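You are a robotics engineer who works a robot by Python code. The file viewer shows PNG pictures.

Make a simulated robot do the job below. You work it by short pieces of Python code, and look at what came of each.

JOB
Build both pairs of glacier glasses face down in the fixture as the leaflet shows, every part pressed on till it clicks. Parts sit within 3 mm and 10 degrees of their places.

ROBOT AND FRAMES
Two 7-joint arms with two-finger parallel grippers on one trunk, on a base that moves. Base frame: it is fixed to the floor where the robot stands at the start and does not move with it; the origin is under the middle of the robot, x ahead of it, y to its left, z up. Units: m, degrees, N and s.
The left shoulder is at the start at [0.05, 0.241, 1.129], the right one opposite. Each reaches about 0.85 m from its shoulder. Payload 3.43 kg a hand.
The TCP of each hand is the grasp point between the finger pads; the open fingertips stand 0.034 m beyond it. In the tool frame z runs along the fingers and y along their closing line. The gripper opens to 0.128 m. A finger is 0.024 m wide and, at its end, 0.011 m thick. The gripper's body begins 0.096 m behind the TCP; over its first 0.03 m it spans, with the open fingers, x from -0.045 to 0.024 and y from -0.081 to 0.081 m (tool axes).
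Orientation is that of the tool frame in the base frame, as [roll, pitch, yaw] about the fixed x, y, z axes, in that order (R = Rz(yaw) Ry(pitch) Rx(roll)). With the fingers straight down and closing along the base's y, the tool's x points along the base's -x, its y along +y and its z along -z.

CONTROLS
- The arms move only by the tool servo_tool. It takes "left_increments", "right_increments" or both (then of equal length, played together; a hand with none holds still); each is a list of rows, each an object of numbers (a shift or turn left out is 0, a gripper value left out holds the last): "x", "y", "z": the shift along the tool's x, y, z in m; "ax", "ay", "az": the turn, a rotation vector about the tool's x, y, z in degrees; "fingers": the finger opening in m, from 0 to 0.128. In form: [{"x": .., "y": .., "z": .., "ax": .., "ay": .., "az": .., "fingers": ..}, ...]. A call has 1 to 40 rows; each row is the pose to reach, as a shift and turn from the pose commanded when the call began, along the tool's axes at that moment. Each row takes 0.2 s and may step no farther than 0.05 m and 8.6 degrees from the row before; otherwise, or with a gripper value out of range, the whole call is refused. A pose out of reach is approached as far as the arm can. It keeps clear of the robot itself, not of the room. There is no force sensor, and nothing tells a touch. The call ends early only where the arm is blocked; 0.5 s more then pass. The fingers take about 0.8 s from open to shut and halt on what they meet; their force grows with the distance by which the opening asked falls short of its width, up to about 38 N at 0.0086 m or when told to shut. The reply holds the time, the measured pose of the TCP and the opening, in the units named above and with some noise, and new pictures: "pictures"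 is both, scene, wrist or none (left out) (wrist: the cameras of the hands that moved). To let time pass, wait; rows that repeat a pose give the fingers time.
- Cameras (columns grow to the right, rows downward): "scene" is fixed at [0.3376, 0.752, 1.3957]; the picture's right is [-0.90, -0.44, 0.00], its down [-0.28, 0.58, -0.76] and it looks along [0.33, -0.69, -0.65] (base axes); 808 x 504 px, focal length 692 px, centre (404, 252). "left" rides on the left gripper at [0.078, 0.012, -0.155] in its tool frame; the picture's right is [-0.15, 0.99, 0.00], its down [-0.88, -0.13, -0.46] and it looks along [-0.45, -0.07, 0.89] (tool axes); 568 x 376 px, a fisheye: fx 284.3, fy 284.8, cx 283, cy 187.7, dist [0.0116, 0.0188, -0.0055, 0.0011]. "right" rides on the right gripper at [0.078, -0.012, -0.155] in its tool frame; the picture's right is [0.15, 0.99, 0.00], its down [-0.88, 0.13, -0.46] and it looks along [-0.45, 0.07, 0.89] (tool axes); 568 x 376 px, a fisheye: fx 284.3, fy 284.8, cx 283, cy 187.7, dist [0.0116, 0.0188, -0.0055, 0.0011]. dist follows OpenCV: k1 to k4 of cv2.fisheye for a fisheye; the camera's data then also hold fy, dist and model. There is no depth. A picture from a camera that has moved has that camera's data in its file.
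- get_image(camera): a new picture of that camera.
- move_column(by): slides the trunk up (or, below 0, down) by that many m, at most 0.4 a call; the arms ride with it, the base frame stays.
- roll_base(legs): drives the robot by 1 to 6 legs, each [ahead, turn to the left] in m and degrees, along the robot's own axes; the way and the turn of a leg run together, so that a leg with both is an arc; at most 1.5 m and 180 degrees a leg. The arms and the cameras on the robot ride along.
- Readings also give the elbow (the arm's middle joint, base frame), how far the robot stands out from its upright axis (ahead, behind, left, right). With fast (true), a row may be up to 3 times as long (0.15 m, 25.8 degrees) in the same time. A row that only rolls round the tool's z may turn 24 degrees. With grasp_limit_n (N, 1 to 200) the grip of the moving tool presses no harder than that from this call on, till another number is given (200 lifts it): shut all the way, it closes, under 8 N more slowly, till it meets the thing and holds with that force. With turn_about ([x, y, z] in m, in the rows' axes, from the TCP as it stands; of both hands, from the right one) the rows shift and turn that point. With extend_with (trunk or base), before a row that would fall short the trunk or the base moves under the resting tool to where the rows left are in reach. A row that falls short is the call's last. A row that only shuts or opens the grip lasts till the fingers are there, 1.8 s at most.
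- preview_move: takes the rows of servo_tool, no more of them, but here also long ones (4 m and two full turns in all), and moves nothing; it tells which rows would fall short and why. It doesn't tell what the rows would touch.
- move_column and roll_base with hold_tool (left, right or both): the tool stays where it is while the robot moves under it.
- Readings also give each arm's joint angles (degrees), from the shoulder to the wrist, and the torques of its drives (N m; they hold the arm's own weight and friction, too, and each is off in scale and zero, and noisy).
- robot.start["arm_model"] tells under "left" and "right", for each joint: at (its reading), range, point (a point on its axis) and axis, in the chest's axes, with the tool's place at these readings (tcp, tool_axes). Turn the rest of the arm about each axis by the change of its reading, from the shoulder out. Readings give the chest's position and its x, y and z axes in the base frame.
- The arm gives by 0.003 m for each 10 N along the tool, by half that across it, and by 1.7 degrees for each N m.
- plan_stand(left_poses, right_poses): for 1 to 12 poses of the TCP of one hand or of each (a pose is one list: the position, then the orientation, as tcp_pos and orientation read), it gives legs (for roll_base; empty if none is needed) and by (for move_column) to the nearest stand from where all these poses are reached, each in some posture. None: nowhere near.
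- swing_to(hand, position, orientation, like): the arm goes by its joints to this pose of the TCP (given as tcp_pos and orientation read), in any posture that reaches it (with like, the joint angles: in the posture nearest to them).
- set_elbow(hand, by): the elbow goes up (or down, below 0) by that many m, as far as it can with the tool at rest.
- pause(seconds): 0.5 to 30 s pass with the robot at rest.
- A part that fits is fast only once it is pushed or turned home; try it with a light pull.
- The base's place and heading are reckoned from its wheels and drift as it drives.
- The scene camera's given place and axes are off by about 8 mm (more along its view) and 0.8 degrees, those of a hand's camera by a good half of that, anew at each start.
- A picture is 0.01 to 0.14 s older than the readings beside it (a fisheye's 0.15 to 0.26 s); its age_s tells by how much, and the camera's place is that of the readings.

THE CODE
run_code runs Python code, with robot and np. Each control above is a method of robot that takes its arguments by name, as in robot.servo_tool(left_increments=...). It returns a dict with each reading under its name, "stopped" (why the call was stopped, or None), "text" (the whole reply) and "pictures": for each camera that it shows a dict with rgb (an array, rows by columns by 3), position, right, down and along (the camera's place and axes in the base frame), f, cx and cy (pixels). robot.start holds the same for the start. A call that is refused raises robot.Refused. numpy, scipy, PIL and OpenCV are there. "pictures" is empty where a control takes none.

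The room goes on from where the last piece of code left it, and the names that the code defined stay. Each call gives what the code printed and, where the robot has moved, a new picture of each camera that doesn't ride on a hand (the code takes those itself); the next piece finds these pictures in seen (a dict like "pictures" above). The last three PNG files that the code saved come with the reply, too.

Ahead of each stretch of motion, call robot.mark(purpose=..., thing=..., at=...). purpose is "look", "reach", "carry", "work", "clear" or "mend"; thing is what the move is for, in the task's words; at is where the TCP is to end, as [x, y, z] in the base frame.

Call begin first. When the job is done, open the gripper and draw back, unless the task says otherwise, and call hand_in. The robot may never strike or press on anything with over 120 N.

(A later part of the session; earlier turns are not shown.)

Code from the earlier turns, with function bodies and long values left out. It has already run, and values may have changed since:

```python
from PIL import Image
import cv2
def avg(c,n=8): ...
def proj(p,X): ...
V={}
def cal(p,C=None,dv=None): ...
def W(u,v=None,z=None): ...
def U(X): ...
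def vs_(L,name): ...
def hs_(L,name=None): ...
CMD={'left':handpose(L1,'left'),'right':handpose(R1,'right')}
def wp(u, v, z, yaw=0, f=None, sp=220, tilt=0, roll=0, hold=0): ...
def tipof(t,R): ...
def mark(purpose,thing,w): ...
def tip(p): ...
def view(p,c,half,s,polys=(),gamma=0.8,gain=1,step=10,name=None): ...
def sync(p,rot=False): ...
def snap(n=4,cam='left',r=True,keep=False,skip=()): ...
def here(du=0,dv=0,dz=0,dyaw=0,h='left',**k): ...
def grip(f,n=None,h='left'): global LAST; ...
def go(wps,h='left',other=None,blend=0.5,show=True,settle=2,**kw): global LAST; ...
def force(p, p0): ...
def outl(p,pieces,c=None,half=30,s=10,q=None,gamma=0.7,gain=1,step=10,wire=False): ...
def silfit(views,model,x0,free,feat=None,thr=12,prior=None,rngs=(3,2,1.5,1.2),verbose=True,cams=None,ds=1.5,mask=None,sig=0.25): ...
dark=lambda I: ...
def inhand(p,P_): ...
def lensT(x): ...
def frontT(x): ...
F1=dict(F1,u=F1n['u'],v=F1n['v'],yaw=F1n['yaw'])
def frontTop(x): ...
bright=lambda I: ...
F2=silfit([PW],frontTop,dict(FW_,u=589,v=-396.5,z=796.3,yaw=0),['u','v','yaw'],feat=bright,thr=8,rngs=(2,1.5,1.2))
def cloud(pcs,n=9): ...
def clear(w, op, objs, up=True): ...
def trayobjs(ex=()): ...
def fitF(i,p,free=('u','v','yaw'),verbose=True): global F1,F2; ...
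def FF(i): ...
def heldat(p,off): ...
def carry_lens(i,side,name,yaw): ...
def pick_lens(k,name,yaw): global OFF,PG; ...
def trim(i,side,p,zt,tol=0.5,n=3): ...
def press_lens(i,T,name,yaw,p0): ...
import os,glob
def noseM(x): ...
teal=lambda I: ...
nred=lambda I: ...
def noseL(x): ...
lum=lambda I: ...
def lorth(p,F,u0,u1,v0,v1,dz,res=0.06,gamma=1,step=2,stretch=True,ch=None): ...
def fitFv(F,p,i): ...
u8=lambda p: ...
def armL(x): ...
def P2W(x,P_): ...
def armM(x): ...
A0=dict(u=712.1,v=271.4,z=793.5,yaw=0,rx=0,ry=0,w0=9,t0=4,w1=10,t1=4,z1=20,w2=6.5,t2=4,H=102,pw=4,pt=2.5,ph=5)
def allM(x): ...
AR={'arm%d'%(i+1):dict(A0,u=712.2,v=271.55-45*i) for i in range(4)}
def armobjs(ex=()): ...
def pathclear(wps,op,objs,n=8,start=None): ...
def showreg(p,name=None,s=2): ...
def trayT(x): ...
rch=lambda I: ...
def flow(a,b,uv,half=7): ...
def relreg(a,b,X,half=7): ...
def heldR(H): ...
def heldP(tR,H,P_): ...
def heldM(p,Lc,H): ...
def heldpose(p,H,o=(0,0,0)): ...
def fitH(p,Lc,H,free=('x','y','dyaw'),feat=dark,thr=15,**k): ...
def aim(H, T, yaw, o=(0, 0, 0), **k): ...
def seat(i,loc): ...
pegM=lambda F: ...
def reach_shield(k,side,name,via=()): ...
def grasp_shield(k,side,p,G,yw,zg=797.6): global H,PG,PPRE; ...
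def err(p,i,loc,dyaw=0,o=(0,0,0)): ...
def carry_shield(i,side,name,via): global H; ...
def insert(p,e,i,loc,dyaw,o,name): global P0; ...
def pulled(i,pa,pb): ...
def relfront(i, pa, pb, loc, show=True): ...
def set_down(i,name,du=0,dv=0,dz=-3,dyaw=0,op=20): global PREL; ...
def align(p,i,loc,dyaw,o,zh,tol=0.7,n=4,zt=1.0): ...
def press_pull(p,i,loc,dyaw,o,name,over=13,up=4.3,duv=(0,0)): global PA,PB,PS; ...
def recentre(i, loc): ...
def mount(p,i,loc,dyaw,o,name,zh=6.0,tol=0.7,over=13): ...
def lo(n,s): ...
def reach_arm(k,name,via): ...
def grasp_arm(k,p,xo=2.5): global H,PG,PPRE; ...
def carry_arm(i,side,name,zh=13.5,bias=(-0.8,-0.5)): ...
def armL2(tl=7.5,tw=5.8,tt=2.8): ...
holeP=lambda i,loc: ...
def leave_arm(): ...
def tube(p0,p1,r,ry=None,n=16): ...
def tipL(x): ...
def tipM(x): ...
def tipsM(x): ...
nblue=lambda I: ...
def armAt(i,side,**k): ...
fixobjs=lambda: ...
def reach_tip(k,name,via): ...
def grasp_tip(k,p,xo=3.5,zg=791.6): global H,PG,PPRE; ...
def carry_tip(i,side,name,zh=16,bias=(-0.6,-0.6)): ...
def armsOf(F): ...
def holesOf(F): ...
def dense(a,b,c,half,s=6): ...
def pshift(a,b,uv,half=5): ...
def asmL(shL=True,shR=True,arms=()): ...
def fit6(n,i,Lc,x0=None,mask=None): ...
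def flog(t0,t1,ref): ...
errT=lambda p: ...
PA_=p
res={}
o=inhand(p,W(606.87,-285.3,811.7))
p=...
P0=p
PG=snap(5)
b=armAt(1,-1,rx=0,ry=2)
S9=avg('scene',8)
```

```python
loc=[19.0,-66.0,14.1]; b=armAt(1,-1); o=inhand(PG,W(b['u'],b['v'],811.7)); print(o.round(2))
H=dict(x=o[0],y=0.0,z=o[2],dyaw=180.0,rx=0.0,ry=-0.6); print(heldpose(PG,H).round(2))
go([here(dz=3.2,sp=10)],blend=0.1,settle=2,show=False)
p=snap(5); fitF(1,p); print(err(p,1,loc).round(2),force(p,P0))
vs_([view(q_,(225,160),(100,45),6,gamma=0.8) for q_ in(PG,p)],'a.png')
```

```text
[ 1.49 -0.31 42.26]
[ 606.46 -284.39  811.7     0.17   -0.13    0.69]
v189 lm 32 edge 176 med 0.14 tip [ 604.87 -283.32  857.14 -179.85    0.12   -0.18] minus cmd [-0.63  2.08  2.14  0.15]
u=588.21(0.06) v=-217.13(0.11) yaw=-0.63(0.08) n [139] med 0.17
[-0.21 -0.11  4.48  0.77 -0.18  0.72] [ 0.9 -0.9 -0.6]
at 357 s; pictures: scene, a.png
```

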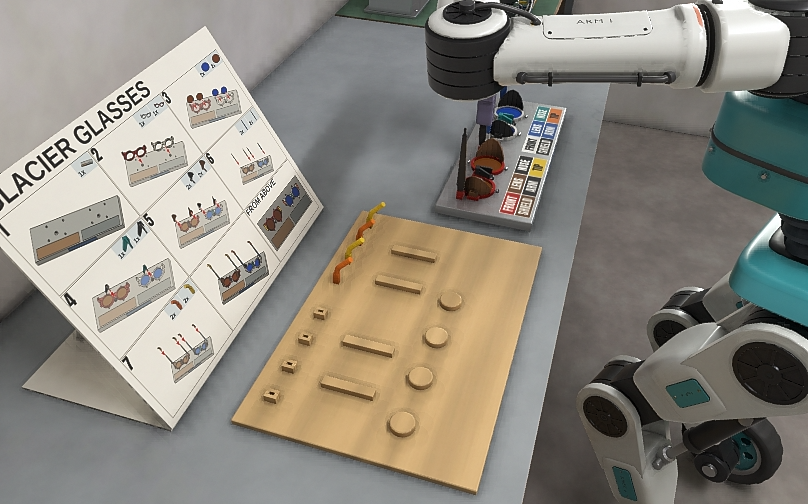

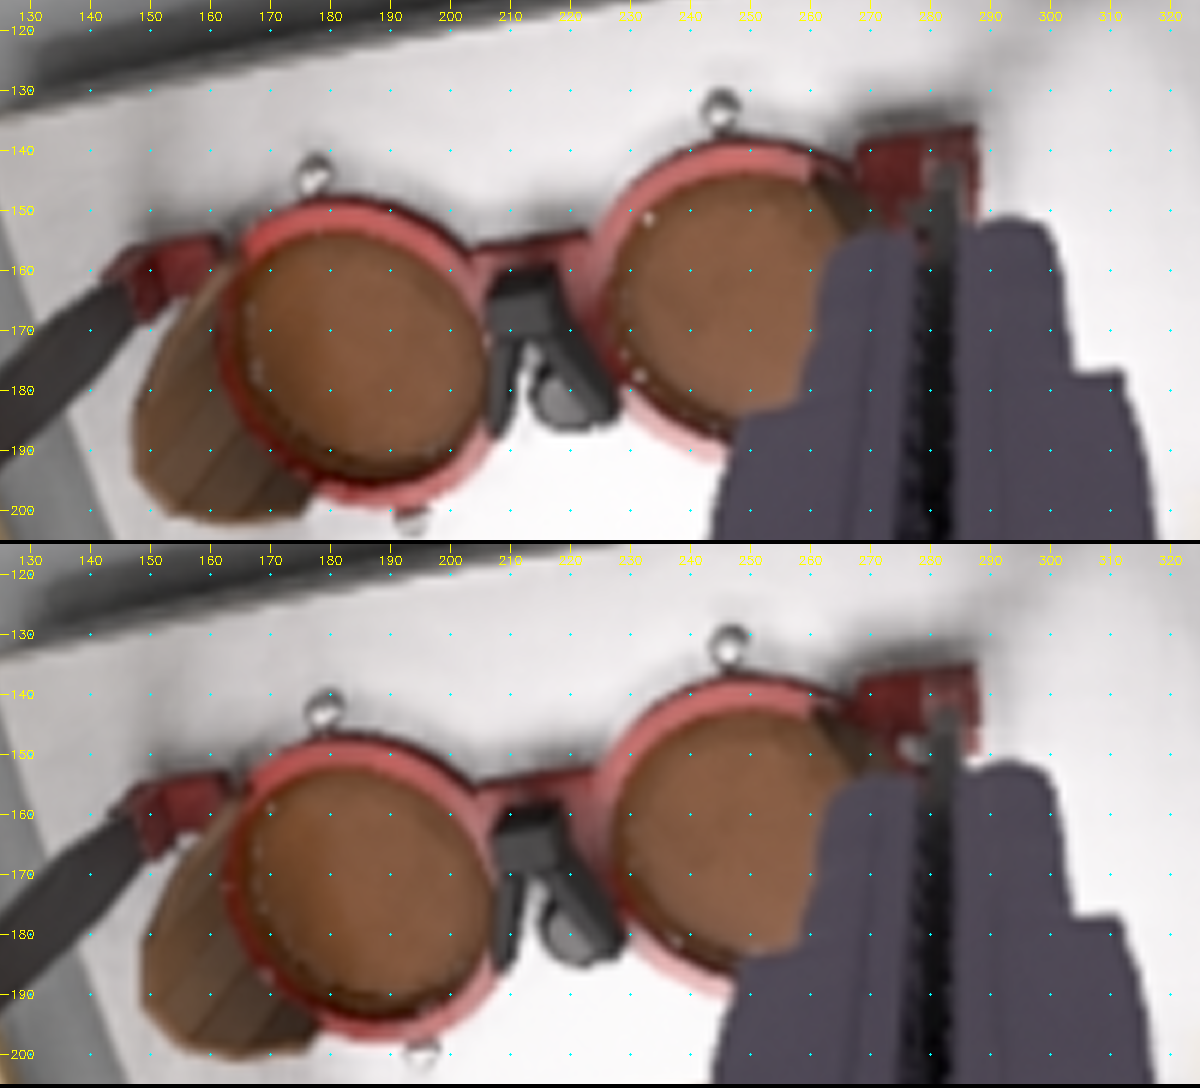

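```python
c=tipof(*CMD['left']); mark("mend","black arm: lift clear and press home again",here(dz=-4))
go([wp(c[0]-0.3,c[1]-0.3,c[2]+5.3,c[3],tilt=-0.65,sp=12)],blend=0.15,settle=2,show=False)
p=snap(5); fitF(1,p); print(err(p,1,loc).round(2),force(p,P0))
hs_([outl(p,heldM(p,armL2(),H),c=(283,143),half=(18,22),s=14,gamma=0.6),outl(p,holeP(1,loc),c=(283,143),half=(18,22),s=14,gamma=0.6),view(p,(283,143),(18,22),14,gamma=0.6)],'a.png')
```

```text
v190 lm 32 edge 191 med 0.14 tip [ 604.91 -283.17  862.77 -179.83   -0.39   -0.03] minus cmd [-0.29  2.53  2.47  0.17]
u=588.21(0.06) v=-217.14(0.11) yaw=-0.53(0.08) n [147] med 0.22
[ 0.08  0.11 10.12  0.69 -0.03  0.21] [ 0.1 -2.3 -0.3]
at 358 s; pictures: scene, a.png
```

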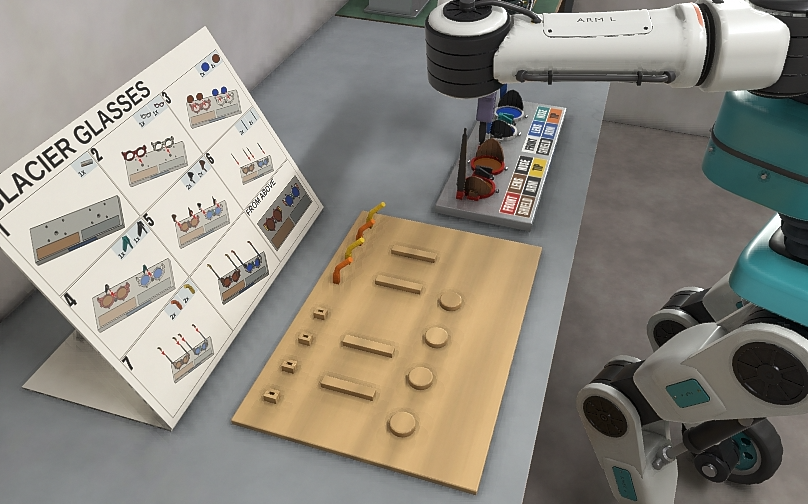

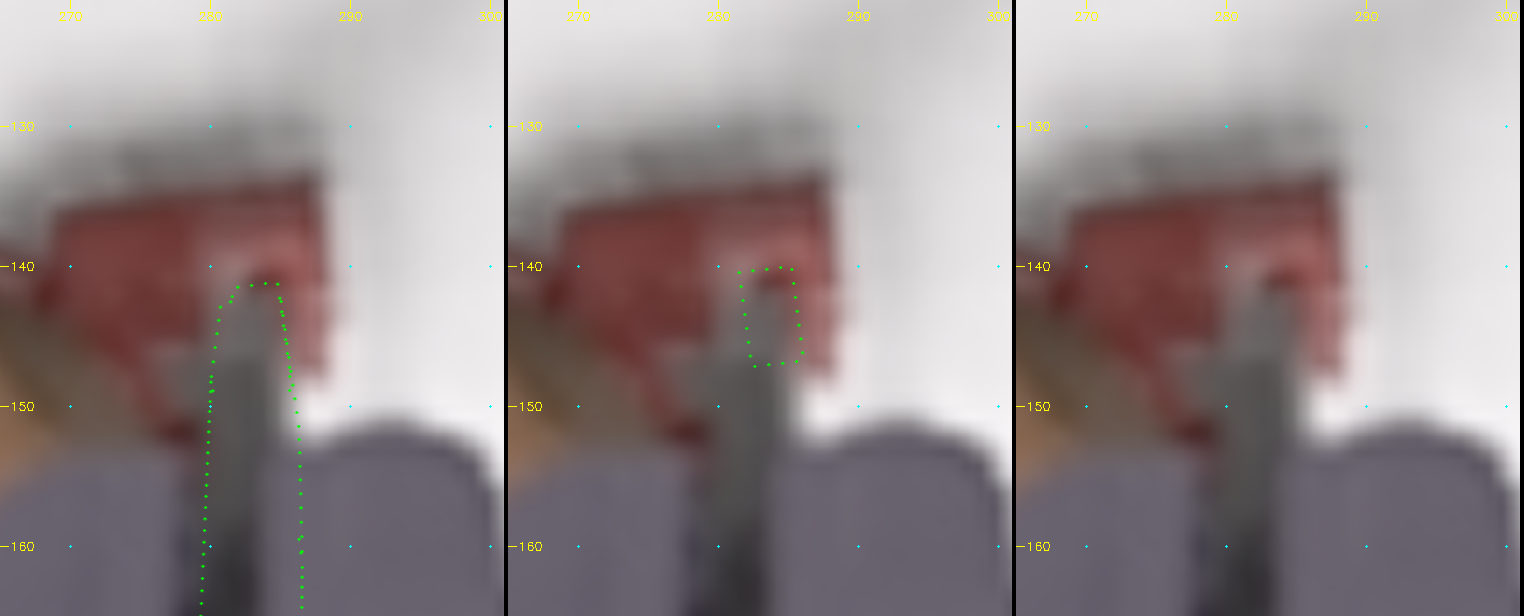

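```python
go([here(dv=0.4,dz=-3.6,sp=10)],blend=0.1,settle=2,show=False)
p=snap(4); fitF(1,p,verbose=False); e=err(p,1,loc); print(e.round(2))
if np.abs(e[:2]).max()>0.75: p,e=align(p,1,loc,0,(0,0,0),6.8,tol=0.72)
P0=p; SEQ=[p]
def farArm(p,i,s,ft):
    x=silfit([p],armM,armAt(i,s,rx=0,ry=0),['rx','ry'],feat=ft,thr=12,rngs=(4,3,2,1.2),ds=1,verbose=False); return round(x['rx'],2),round(x['ry'],2)
print('far arm',farArm(p,1,1,dark))
for dz in (2.2-e[2],-2,-2,-2):
    go([here(dz=dz,sp=10)],blend=0.1,settle=2,show=False)
    p=snap(4); fitF(1,p,verbose=False); SEQ.append(p); print('   err',err(p,1,loc).round(2),'F',force(p,P0),'far arm',farArm(p,1,1,dark),'front',[round(F1[k],2) for k in('u','v','yaw')])
    if err(p,1,loc)[2]>5: break
hs_([view(q_,(283,143),(13,18),13,gamma=0.6) for q_ in SEQ],'a.png')
```

```text
v191 lm 32 edge 186 med 0.15 tip [ 604.21 -284.43  859.08 -179.84   -0.34    0.03] minus cmd [-0.99  0.87  2.38  0.16]
[-0.71 -1.03  6.43  0.68  0.03  0.26]
err [-0.71 -1.03  6.43  0.68  0.03  0.26]
v192 lm 32 edge 187 med 0.15 tip [ 605.84 -282.97  860.16 -179.82   -0.37   -0.03] minus cmd [0.04 1.46 2.59 0.18]
err [ 0.92  0.39  7.51  0.63 -0.03  0.23]
v193 lm 32 edge 188 med 0.16 tip [ 605.06 -283.08  859.4  -179.83   -0.36   -0.01] minus cmd [-0.24  1.55  2.54  0.17]
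err [ 0.21  0.3   6.75  0.73 -0.01  0.24]
far arm (0.18, 0.09)
v194 lm 32 edge 176 med 0.15 tip [ 605.54 -283.24  854.38 -179.83   -0.37   -0.03] minus cmd [0.24 1.4  2.06 0.17]
   err [ 0.11 -0.14  1.73  0.27 -0.03  0.23] F [-1.9  2.   2.9] far arm (-0.03, -0.02) front [588.31, -217.08, -0.11]
v195 lm 32 edge 175 med 0.16 tip [ 605.4  -283.27  853.79 -179.83   -0.44   -0.04] minus cmd [0.1  1.37 3.48 0.17]
   err [-0.14 -0.38  1.15  0.13 -0.04  0.16] F [-1.8  3.5  1.4] far arm (0.09, -0.01) front [588.31, -216.93, 0.04]
v196 lm 32 edge 174 med 0.17 tip [ 605.31 -283.45  852.74 -179.79   -0.54   -0.04] minus cmd [0.01 1.19 4.43 0.21]
   err [-0.05 -0.39  0.1   0.34 -0.04  0.06] F [-2.2  1.9 -2.9] far arm (-0.15, -0.02) front [588.4, -217.04, -0.13]
v197 lm 32 edge 172 med 0.16 tip [ 605.32 -283.6   852.45 -179.82   -0.66    0.  ] minus cmd [0.02 1.04 6.14 0.18]
   err [-0.   -0.56 -0.19  0.33  0.   -0.06] F [-0.7  0.8 -6.2] far arm (0.01, 0.07) front [588.48, -216.99, -0.15]
at 365 s; pictures: scene, a.png
```

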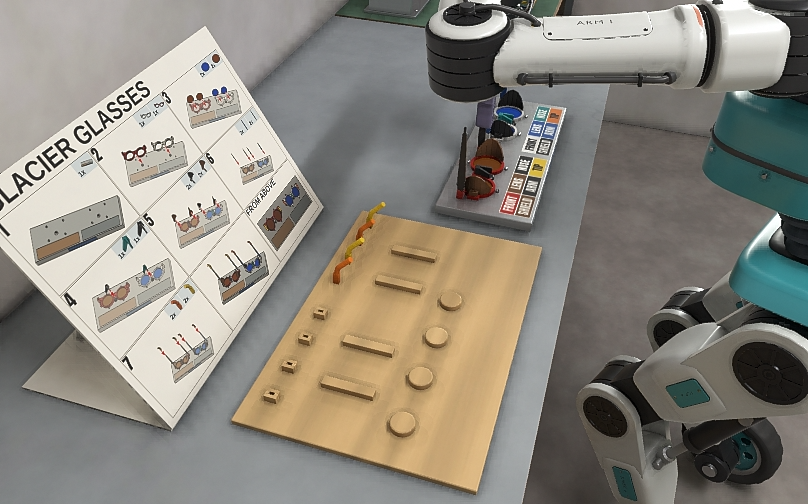

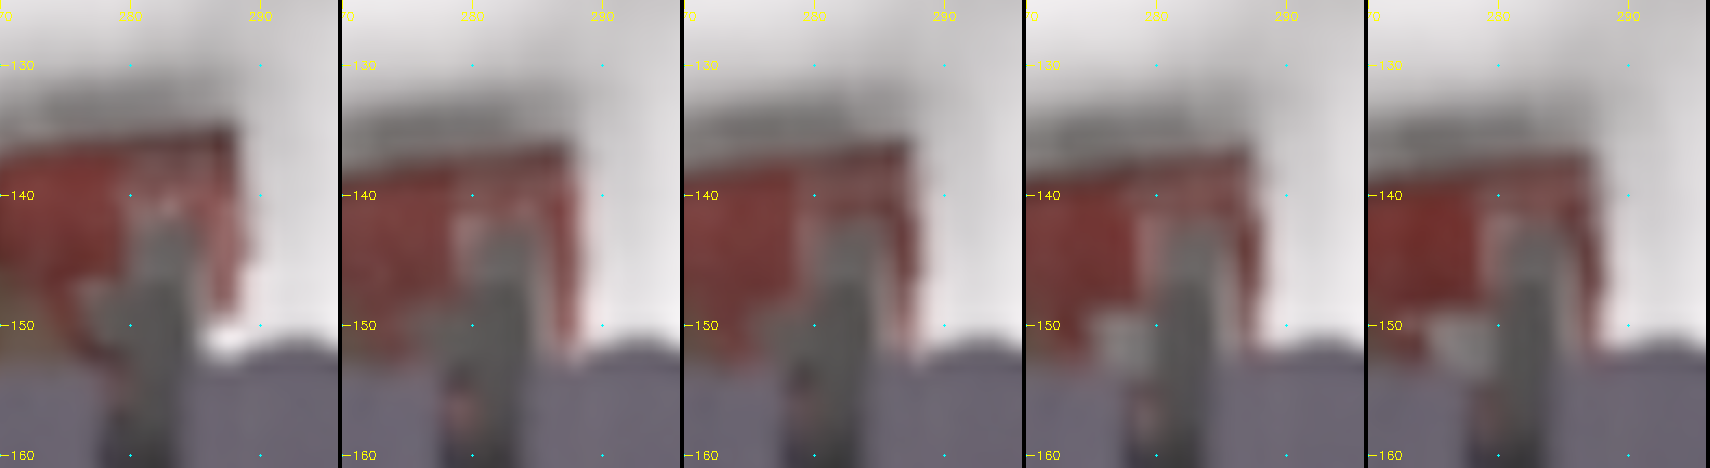

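```python
for dz in (-3,-3.5):
    go([here(dz=dz,sp=12)],blend=0.1,settle=2,show=False)
    p=snap(4); fitF(1,p,verbose=False); SEQ.append(p); print('   err',err(p,1,loc).round(2),'F',force(p,SEQ[1]),'far arm',farArm(p,1,1,dark),'front',[round(F1[k],2) for k in('u','v','yaw')])
for q_ in SEQ[1:]: print(q_['name'],'hinge edge',pshift(SEQ[1]['name'],q_['name'],(285,137),4),'arm foot',pshift(SEQ[1]['name'],q_['name'],(282,147),3),'far hinge',pshift(SEQ[1]['name'],q_['name'],(149,158),5))
hs_([view(q_,(283,143),(13,18),10,gamma=0.6) for q_ in SEQ[1:]],'a.png')
```

```text
v198 lm 32 edge 174 med 0.15 tip [ 605.33 -283.78  852.37 -179.82   -0.68    0.05] minus cmd [0.03 0.86 9.06 0.18]
   err [ 0.   -0.69 -0.27  0.32  0.05 -0.08] F [  1.3  -1.3 -13.6] far arm (0.02, 0.08) front [588.48, -217.0, -0.14]
v199 lm 32 edge 174 med 0.15 tip [ 605.28 -283.95  852.29 -179.83   -0.79    0.04] minus cmd [-0.02  0.69 12.48  0.17]
   err [ 0.01 -0.9  -0.34  0.29  0.04 -0.19] F [  1.2  -0.3 -20.4] far arm (0.04, 0.05) front [588.49, -216.97, -0.12]
v194 hinge edge ([0.0, -0.0], 0.0) arm foot ([0.0, -0.0], 0.0) far hinge ([-0.0, -0.0], 0.0)
v195 hinge edge ([-0.22, -0.02], 0.09) arm foot ([0.01, 0.16], 0.22) far hinge ([-0.44, 0.21], 0.06)
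v196 hinge edge ([-0.27, 0.48], 0.09) arm foot ([0.06, -0.07], 0.33) far hinge ([-1.16, 0.28], 0.08)
v197 hinge edge ([-0.24, 0.78], 0.12) arm foot ([-0.02, -0.14], 0.36) far hinge ([-1.59, 0.68], 0.09)
v198 hinge edge ([-0.59, 0.81], 0.1) arm foot ([-0.07, -0.28], 0.41) far hinge ([-1.44, 0.47], 0.07)
v199 hinge edge ([-0.54, 1.0], 0.1) arm foot ([0.05, 0.03], 0.48) far hinge ([-1.72, 0.64], 0.08)
at 367 s; pictures: scene, a.png
```

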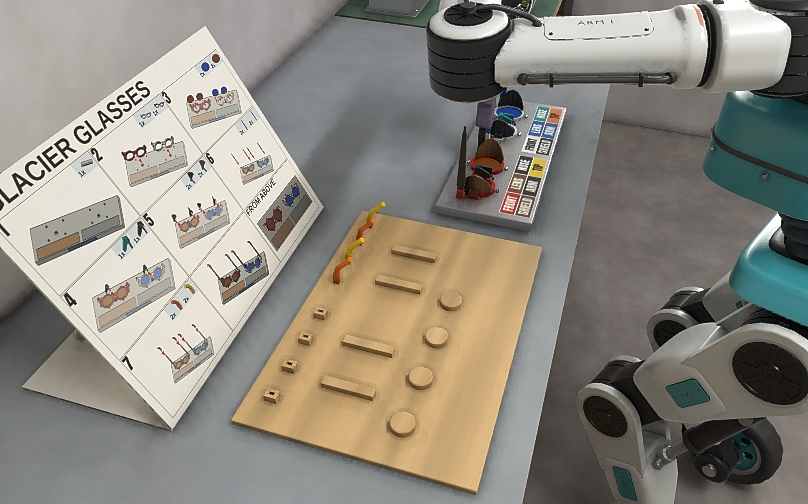

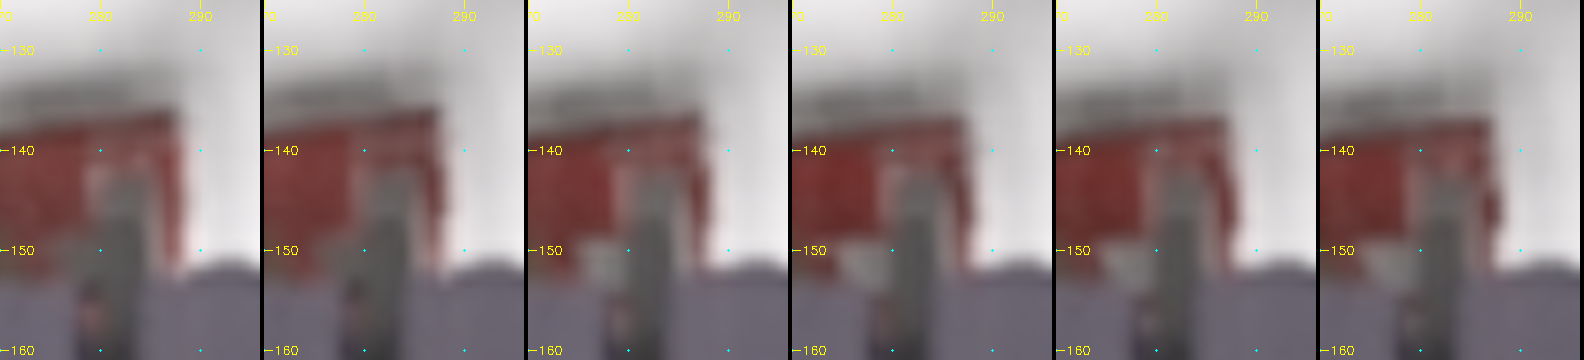

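```python
PA=p; mark("work","black arm: light pull",here(dz=13))
go([here(dv=-0.9,dz=10.3,sp=22),here(dv=-2.4,dz=13.0,sp=10)],blend=0.15,settle=2,show=False)
PB=p=snap(5); print('   err',err(p,1,loc).round(2),'F',force(p,SEQ[1]),'far arm',farArm(p,1,1,dark))
print('hinge edge',pshift(PA['name'],p['name'],(285,137),4),'rim',pshift(PA['name'],p['name'],(248,142),5),'nose',pshift(PA['name'],p['name'],(211,162),5),'far hinge',pshift(PA['name'],p['name'],(149,158),5))
vs_([view(q_,(225,160),(100,45),6,gamma=0.8) for q_ in(PA,p)],'a.png')
```

```text
v200 lm 31 edge 176 med 0.15 tip [ 605.87 -285.84  854.91 -179.82   -0.56   -0.06] minus cmd [0.56 1.2  2.1  0.18]
   err [ 0.42 -2.87  2.27  0.3  -0.06  0.04] F [ 0.2  0.1 -0.2] far arm (0.12, -0.12)
hinge edge ([0.11, -0.38], 0.17) rim ([-2.36, -0.27], 0.59) nose ([0.48, -0.53], 0.2) far hinge ([1.13, -0.76], 0.11)
at 368 s; pictures: scene, a.png
```

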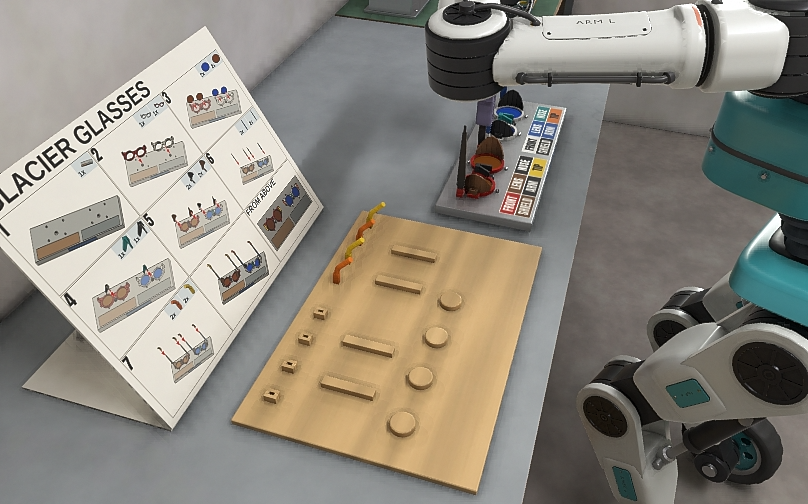

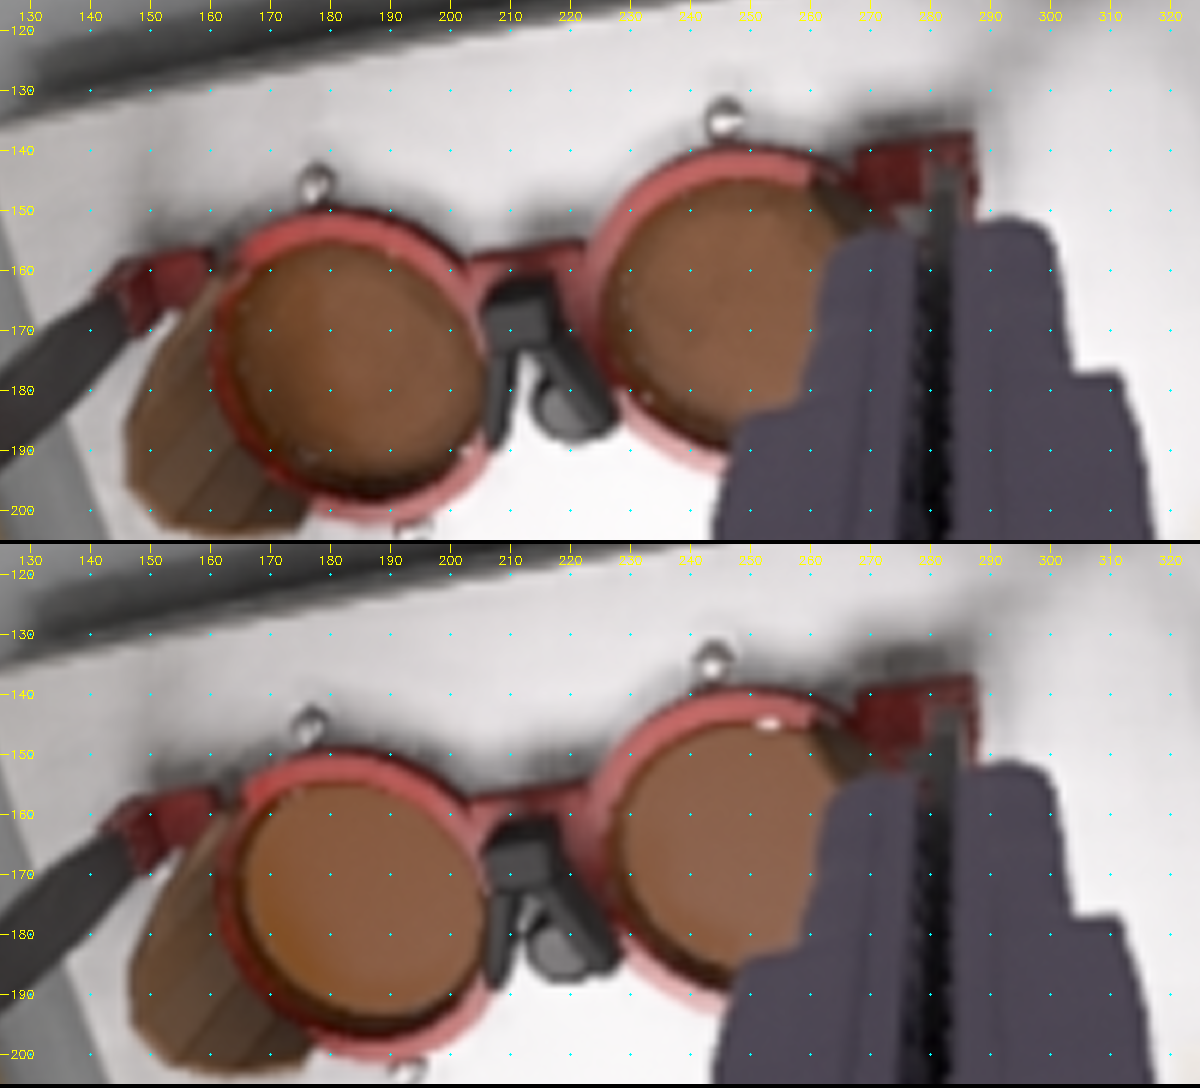

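```python
go([here(dv=0.3,dz=1.8,sp=10)],blend=0.1,settle=2,show=False)
PC=p=snap(5); print('   err',err(p,1,loc).round(2),'F',force(p,SEQ[1]))
print('hinge edge',pshift(PB['name'],p['name'],(285,137),4),'rim',pshift(PB['name'],p['name'],(232,149),5),'nose',pshift(PB['name'],p['name'],(211,162),5),'far hinge',pshift(PB['name'],p['name'],(149,158),5),'pin',pshift(PB['name'],p['name'],(244,133),3))
vs_([view(q_,(225,160),(100,45),6,gamma=0.8) for q_ in(PB,p)],'a.png')
```

```text
v201 lm 31 edge 179 med 0.15 tip [ 605.07 -286.12  857.12 -179.83   -0.56   -0.09] minus cmd [-0.23  0.61  2.51  0.17]
   err [-0.38 -3.18  4.48  0.3  -0.09  0.04] F [ 1.3 -0.7 -1. ]
hinge edge ([-0.05, -0.15], 0.06) rim ([0.91, -0.97], 0.17) nose ([-0.02, 0.02], 0.08) far hinge ([0.32, -0.15], 0.11) pin ([0.06, -1.47], 0.18)
at 369 s; pictures: scene, a.png
```

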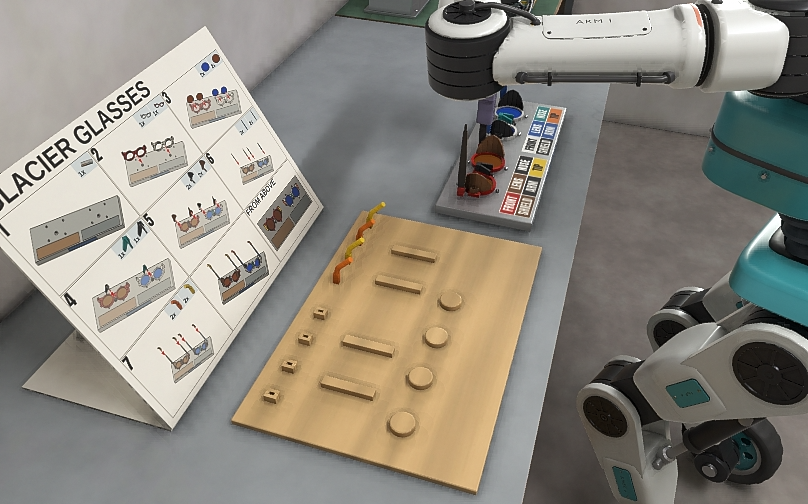

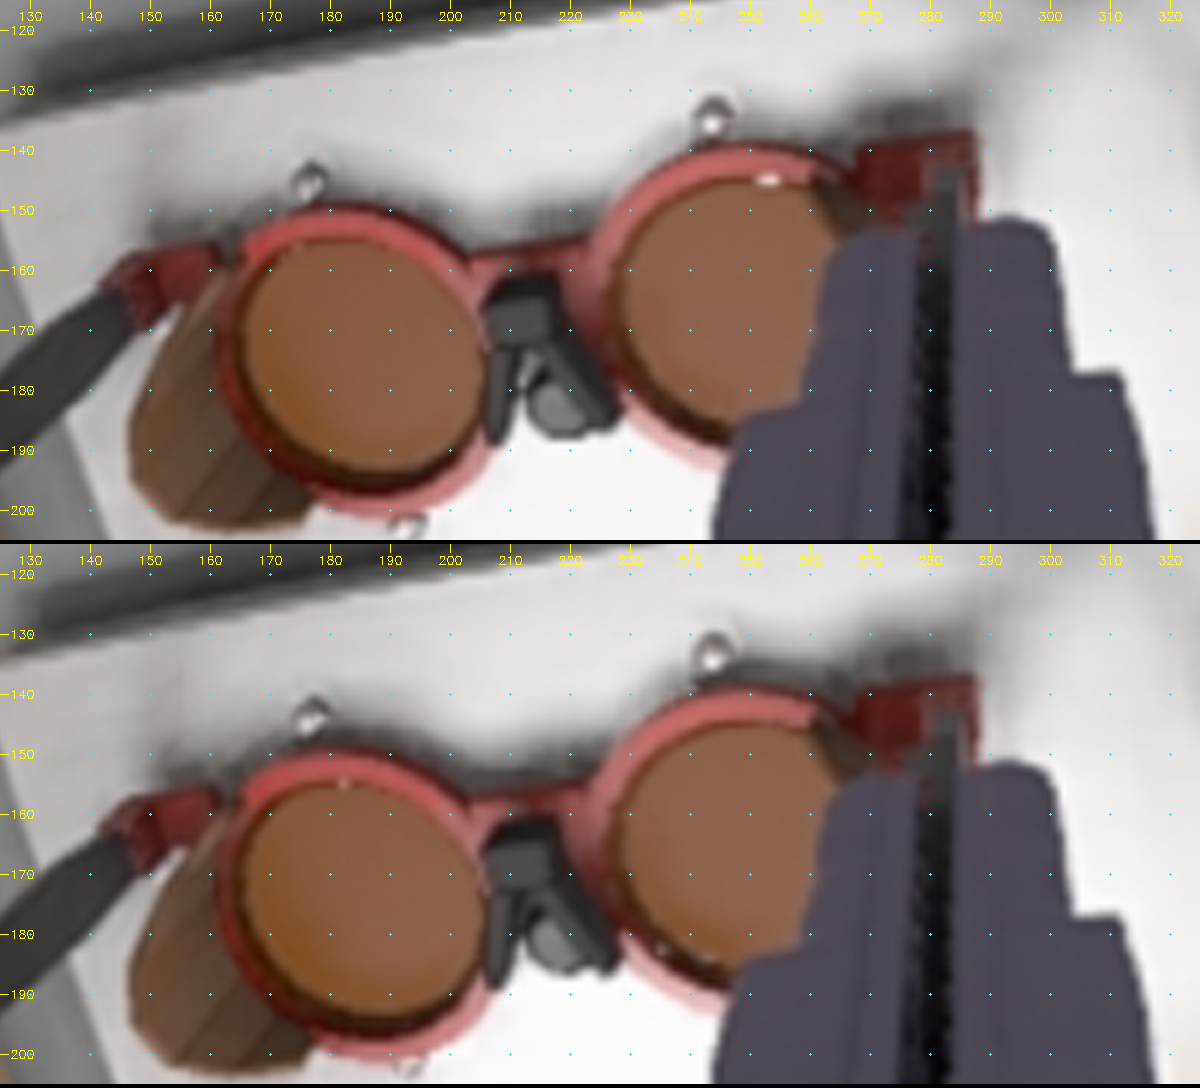

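```python
mark("work","black arm: set the front back down",here(dz=-4))
go([here(du=0.3,dv=1.6,dz=-3.7,sp=8)],blend=0.2,settle=2,show=False)
p=snap(4); fitF(1,p); print('   err',err(p,1,loc).round(2),'F',force(p,SEQ[1]),'hinge edge',pshift(PC['name'],p['name'],(285,137),4),'far hinge',pshift(PC['name'],p['name'],(149,158),5))
```

```text
v202 lm 32 edge 171 med 0.16 tip [ 605.59 -284.19  853.24 -179.83   -0.56   -0.1 ] minus cmd [-0.01  0.95  2.33  0.17]
u=588.82(0.06) v=-217.73(0.11) yaw=-0.43(0.08) n [137] med 0.20
   err [ 0.17 -0.38  0.6   0.6  -0.1   0.04] F [-0.4  0.6 -0.4] hinge edge ([0.06, 0.24], 0.1) far hinge ([-0.52, 0.06], 0.17)
at 371 s; pictures: scene
```

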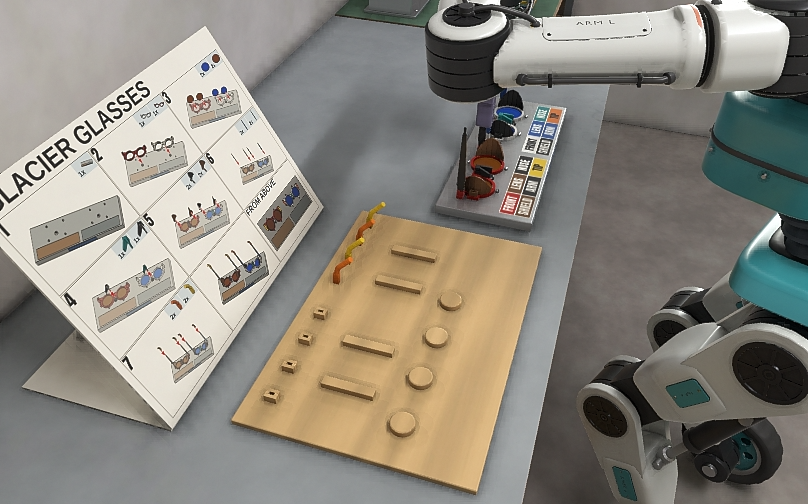

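```python
mark("clear","black arm",here(du=30))
grip(18,200); PREL=p=snap(6); fitF(1,p)
def armfit(i,s,views,free=('rx','ry'),F=None,**k):
    x0=armAt(i,s,rx=0,ry=0); x0.update(k)
    return silfit(views,armM,x0,list(free),feat=dark if i==1 else lum,thr=12,rngs=(3,2,1.2),ds=1,prior=dict(u=0.6,v=0.6))
xa=armfit(1,-1,[p]); xb_=armfit(1,-1,[p],('z','rx')); xl=armfit(1,1,[p],('u','v','z'))
S9=avg('scene',8); S9.update(cam='scene',ep=1,name='S9')
hs_([outl(p,armM(armAt(1,-1)),c=(283,178),half=(18,48),s=10,gamma=0.6),view(p,(283,178),(18,48),10,gamma=0.6),outl(p,armM(armAt(1,1)),half=(50,48),s=10,gamma=0.6)],'a.png');
```

```text
t 371.5 w 0.0182 
v203 lm 30 edge 172 med 0.14 tip [ 605.14 -284.24  853.1  -179.82   -0.55   -0.14] minus cmd [-0.46  0.89  2.19  0.18]
u=588.54(0.06) v=-218.04(0.11) yaw=-0.39(0.08) n [148] med 0.23
rx=0.12(0.03) ry=0.10(0.10) n [102] med 0.16
z=810.16(0.30) rx=0.11(0.03) n [103] med 0.17
u=607.93(0.21) v=-152.10(0.40) z=810.28(0.42) n [193] med 0.12
at 372 s; pictures: scene, a.png
```

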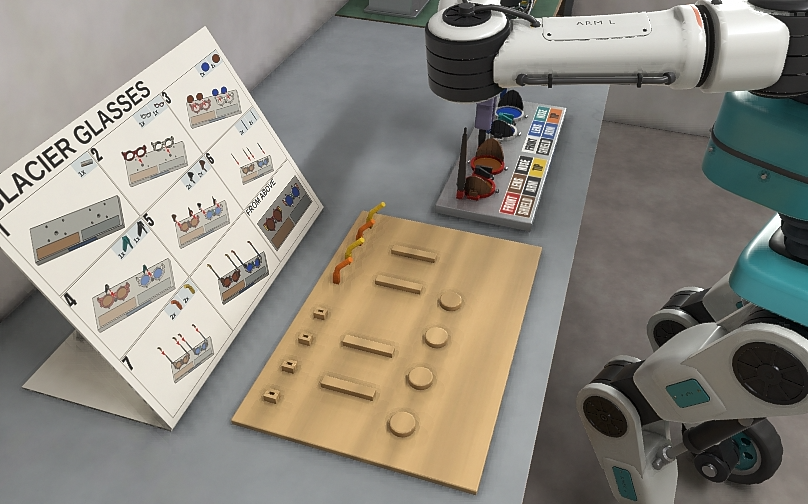

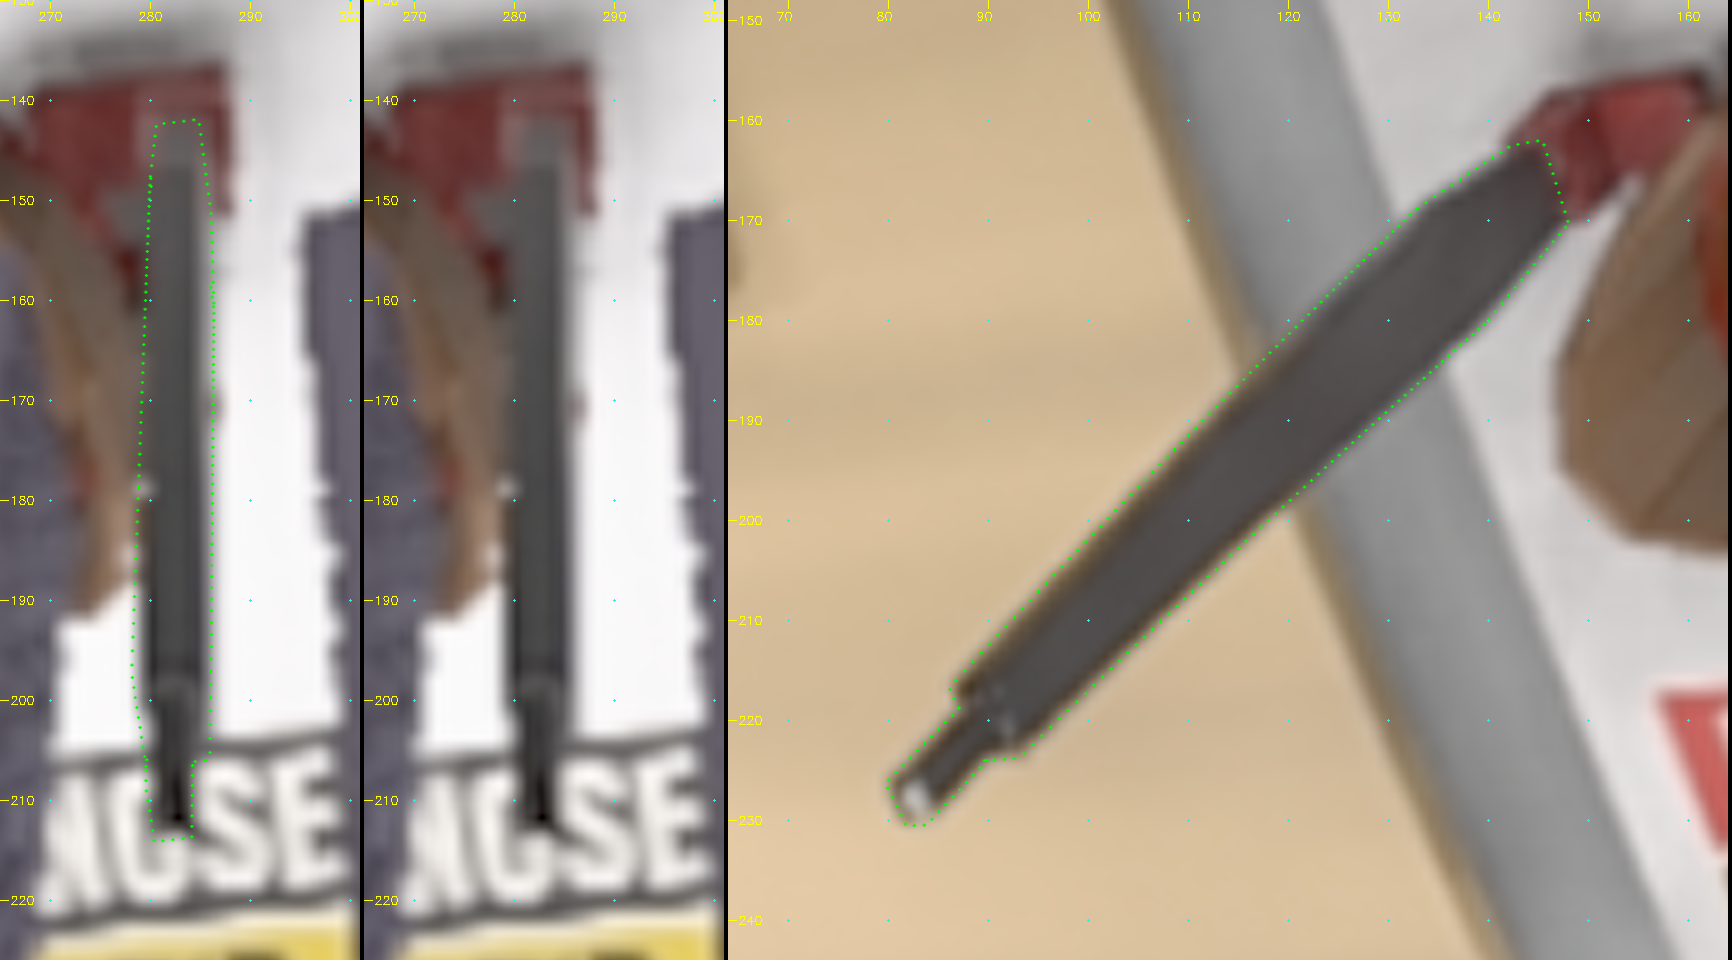

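```python
def zfit(x0,names,ft,free=('u','v','z'),mask=None,pr=dict(u=1,v=1)):
    return silfit([V[n] for n in names],armM,dict(x0,rx=0,ry=0),list(free),feat=ft,thr=12,rngs=(2.5,1.5,1.2),ds=1,prior=pr,mask=mask)
print('tray');
for k,names in (('arm2',['v132','v133','v143','v144','v5','v71','v123']),('arm4',['v132','v133','v123','v124','v5']),('arm1',['v132','v143','v153','v163','v164','v71']),('arm3',['v132','v143','v153','v154','v123','v5'])):
    print(k,end=' '); zfit(AR[k],names,lum)
F2.update(u=589.25,v=-396.9,yaw=0.3)
print('aWL',end=' '); zfit(armAt(2,1),['v152','v156','v162','v166','v174','v178','v186','v187','v203'],lum)
print('aWR',end=' '); zfit(armAt(2,-1),['v152','v156','v162','v178','v186','v187','v203'],lum)
print('aWR first',end=' '); zfit(dict(armAt(2,-1),u=608.7,v=-463.2),['v142','v147','v148'],lum)
print('aRR popped',end=' '); zfit(dict(armAt(1,-1),u=608.4,v=-285.9),['v162','v166','v167','v168','v169'],lum)
print('aRL',end=' '); zfit(dict(armAt(1,1),u=608.5,v=-153.2),['v174','v178','v186','v187'],lum)
hs_([outl(V[n],armM(armAt(2,s)),half=(45,50),s=5,gamma=0.8) for n,s in(('v203',1),('v203',-1),('v166',1),('v156',-1))],'a.png');
```

```text
tray
arm2 u=712.16(0.02) v=226.52(0.02) z=795.24(0.07) n [188, 177, 175, 92, 191, 225, 62] med 0.15
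arm4 u=712.02(0.04) v=136.47(0.03) z=795.35(0.11) n [177, 61, 76, 96, 62] med 0.21
arm1 u=712.15(0.03) v=271.52(0.02) z=795.19(0.09) n [209, 167, 194, 149, 91, 48] med 0.15
arm3 u=712.18(0.03) v=181.57(0.02) z=795.11(0.08) n [158, 22, 163, 78, 207, 175] med 0.19
aWL u=608.34(0.02) v=-330.87(0.02) z=810.71(0.08) n [116, 143, 158, 171, 183, 93, 62, 121, 123] med 0.23
aWR u=608.67(0.02) v=-462.58(0.03) z=811.13(0.07) n [192, 180, 186, 35, 208, 209, 203] med 0.11
aWR first u=608.94(0.04) v=-462.93(0.04) z=810.98(0.12) n [138, 176, 182] med 0.14
aRR popped u=607.84(0.03) v=-285.43(0.04) z=812.38(0.10) n [120, 182, 185, 182, 185] med 0.25
aRL u=608.40(0.03) v=-153.13(0.04) z=810.21(0.11) n [110, 134, 191, 195] med 0.13
at 372 s; pictures: a.png
```

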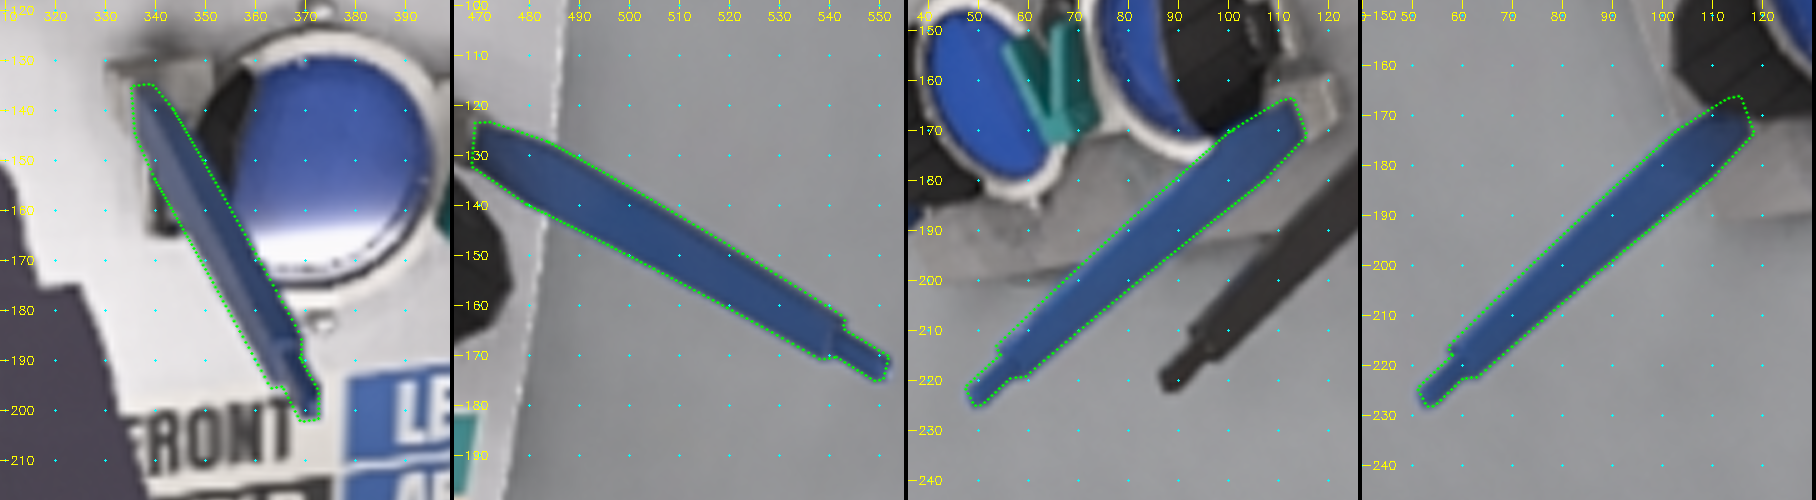

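```python
import inspect
s=avg('scene',4); Image.fromarray(cv2.resize(u8(s),None,fx=2,fy=2,interpolation=cv2.INTER_CUBIC)).save('a.png')
p=snap(4); Image.fromarray(cv2.resize(u8(p),None,fx=3,fy=3,interpolation=cv2.INTER_CUBIC)).save('b.png'); print(tip(p).round(2), tipof(*CMD['left']).round(2))
print(glob.glob('*.png'))
```

```text
v204 lm 30 edge 169 med 0.14 tip [ 605.13 -284.24  853.11 -179.82   -0.55   -0.14] minus cmd [-0.47  0.9   2.2   0.18]
[ 605.13 -284.24  853.11 -179.82   -0.55   -0.14] [ 605.6  -285.14  850.91 -180.     -0.65   -0.  ]
['tray.png', 'leaf.png', 'a.png', 'c.png', 'scene.png', 'left.png', 'b.png', 'right.png']
at 372 s; pictures: a.png, b.png
```

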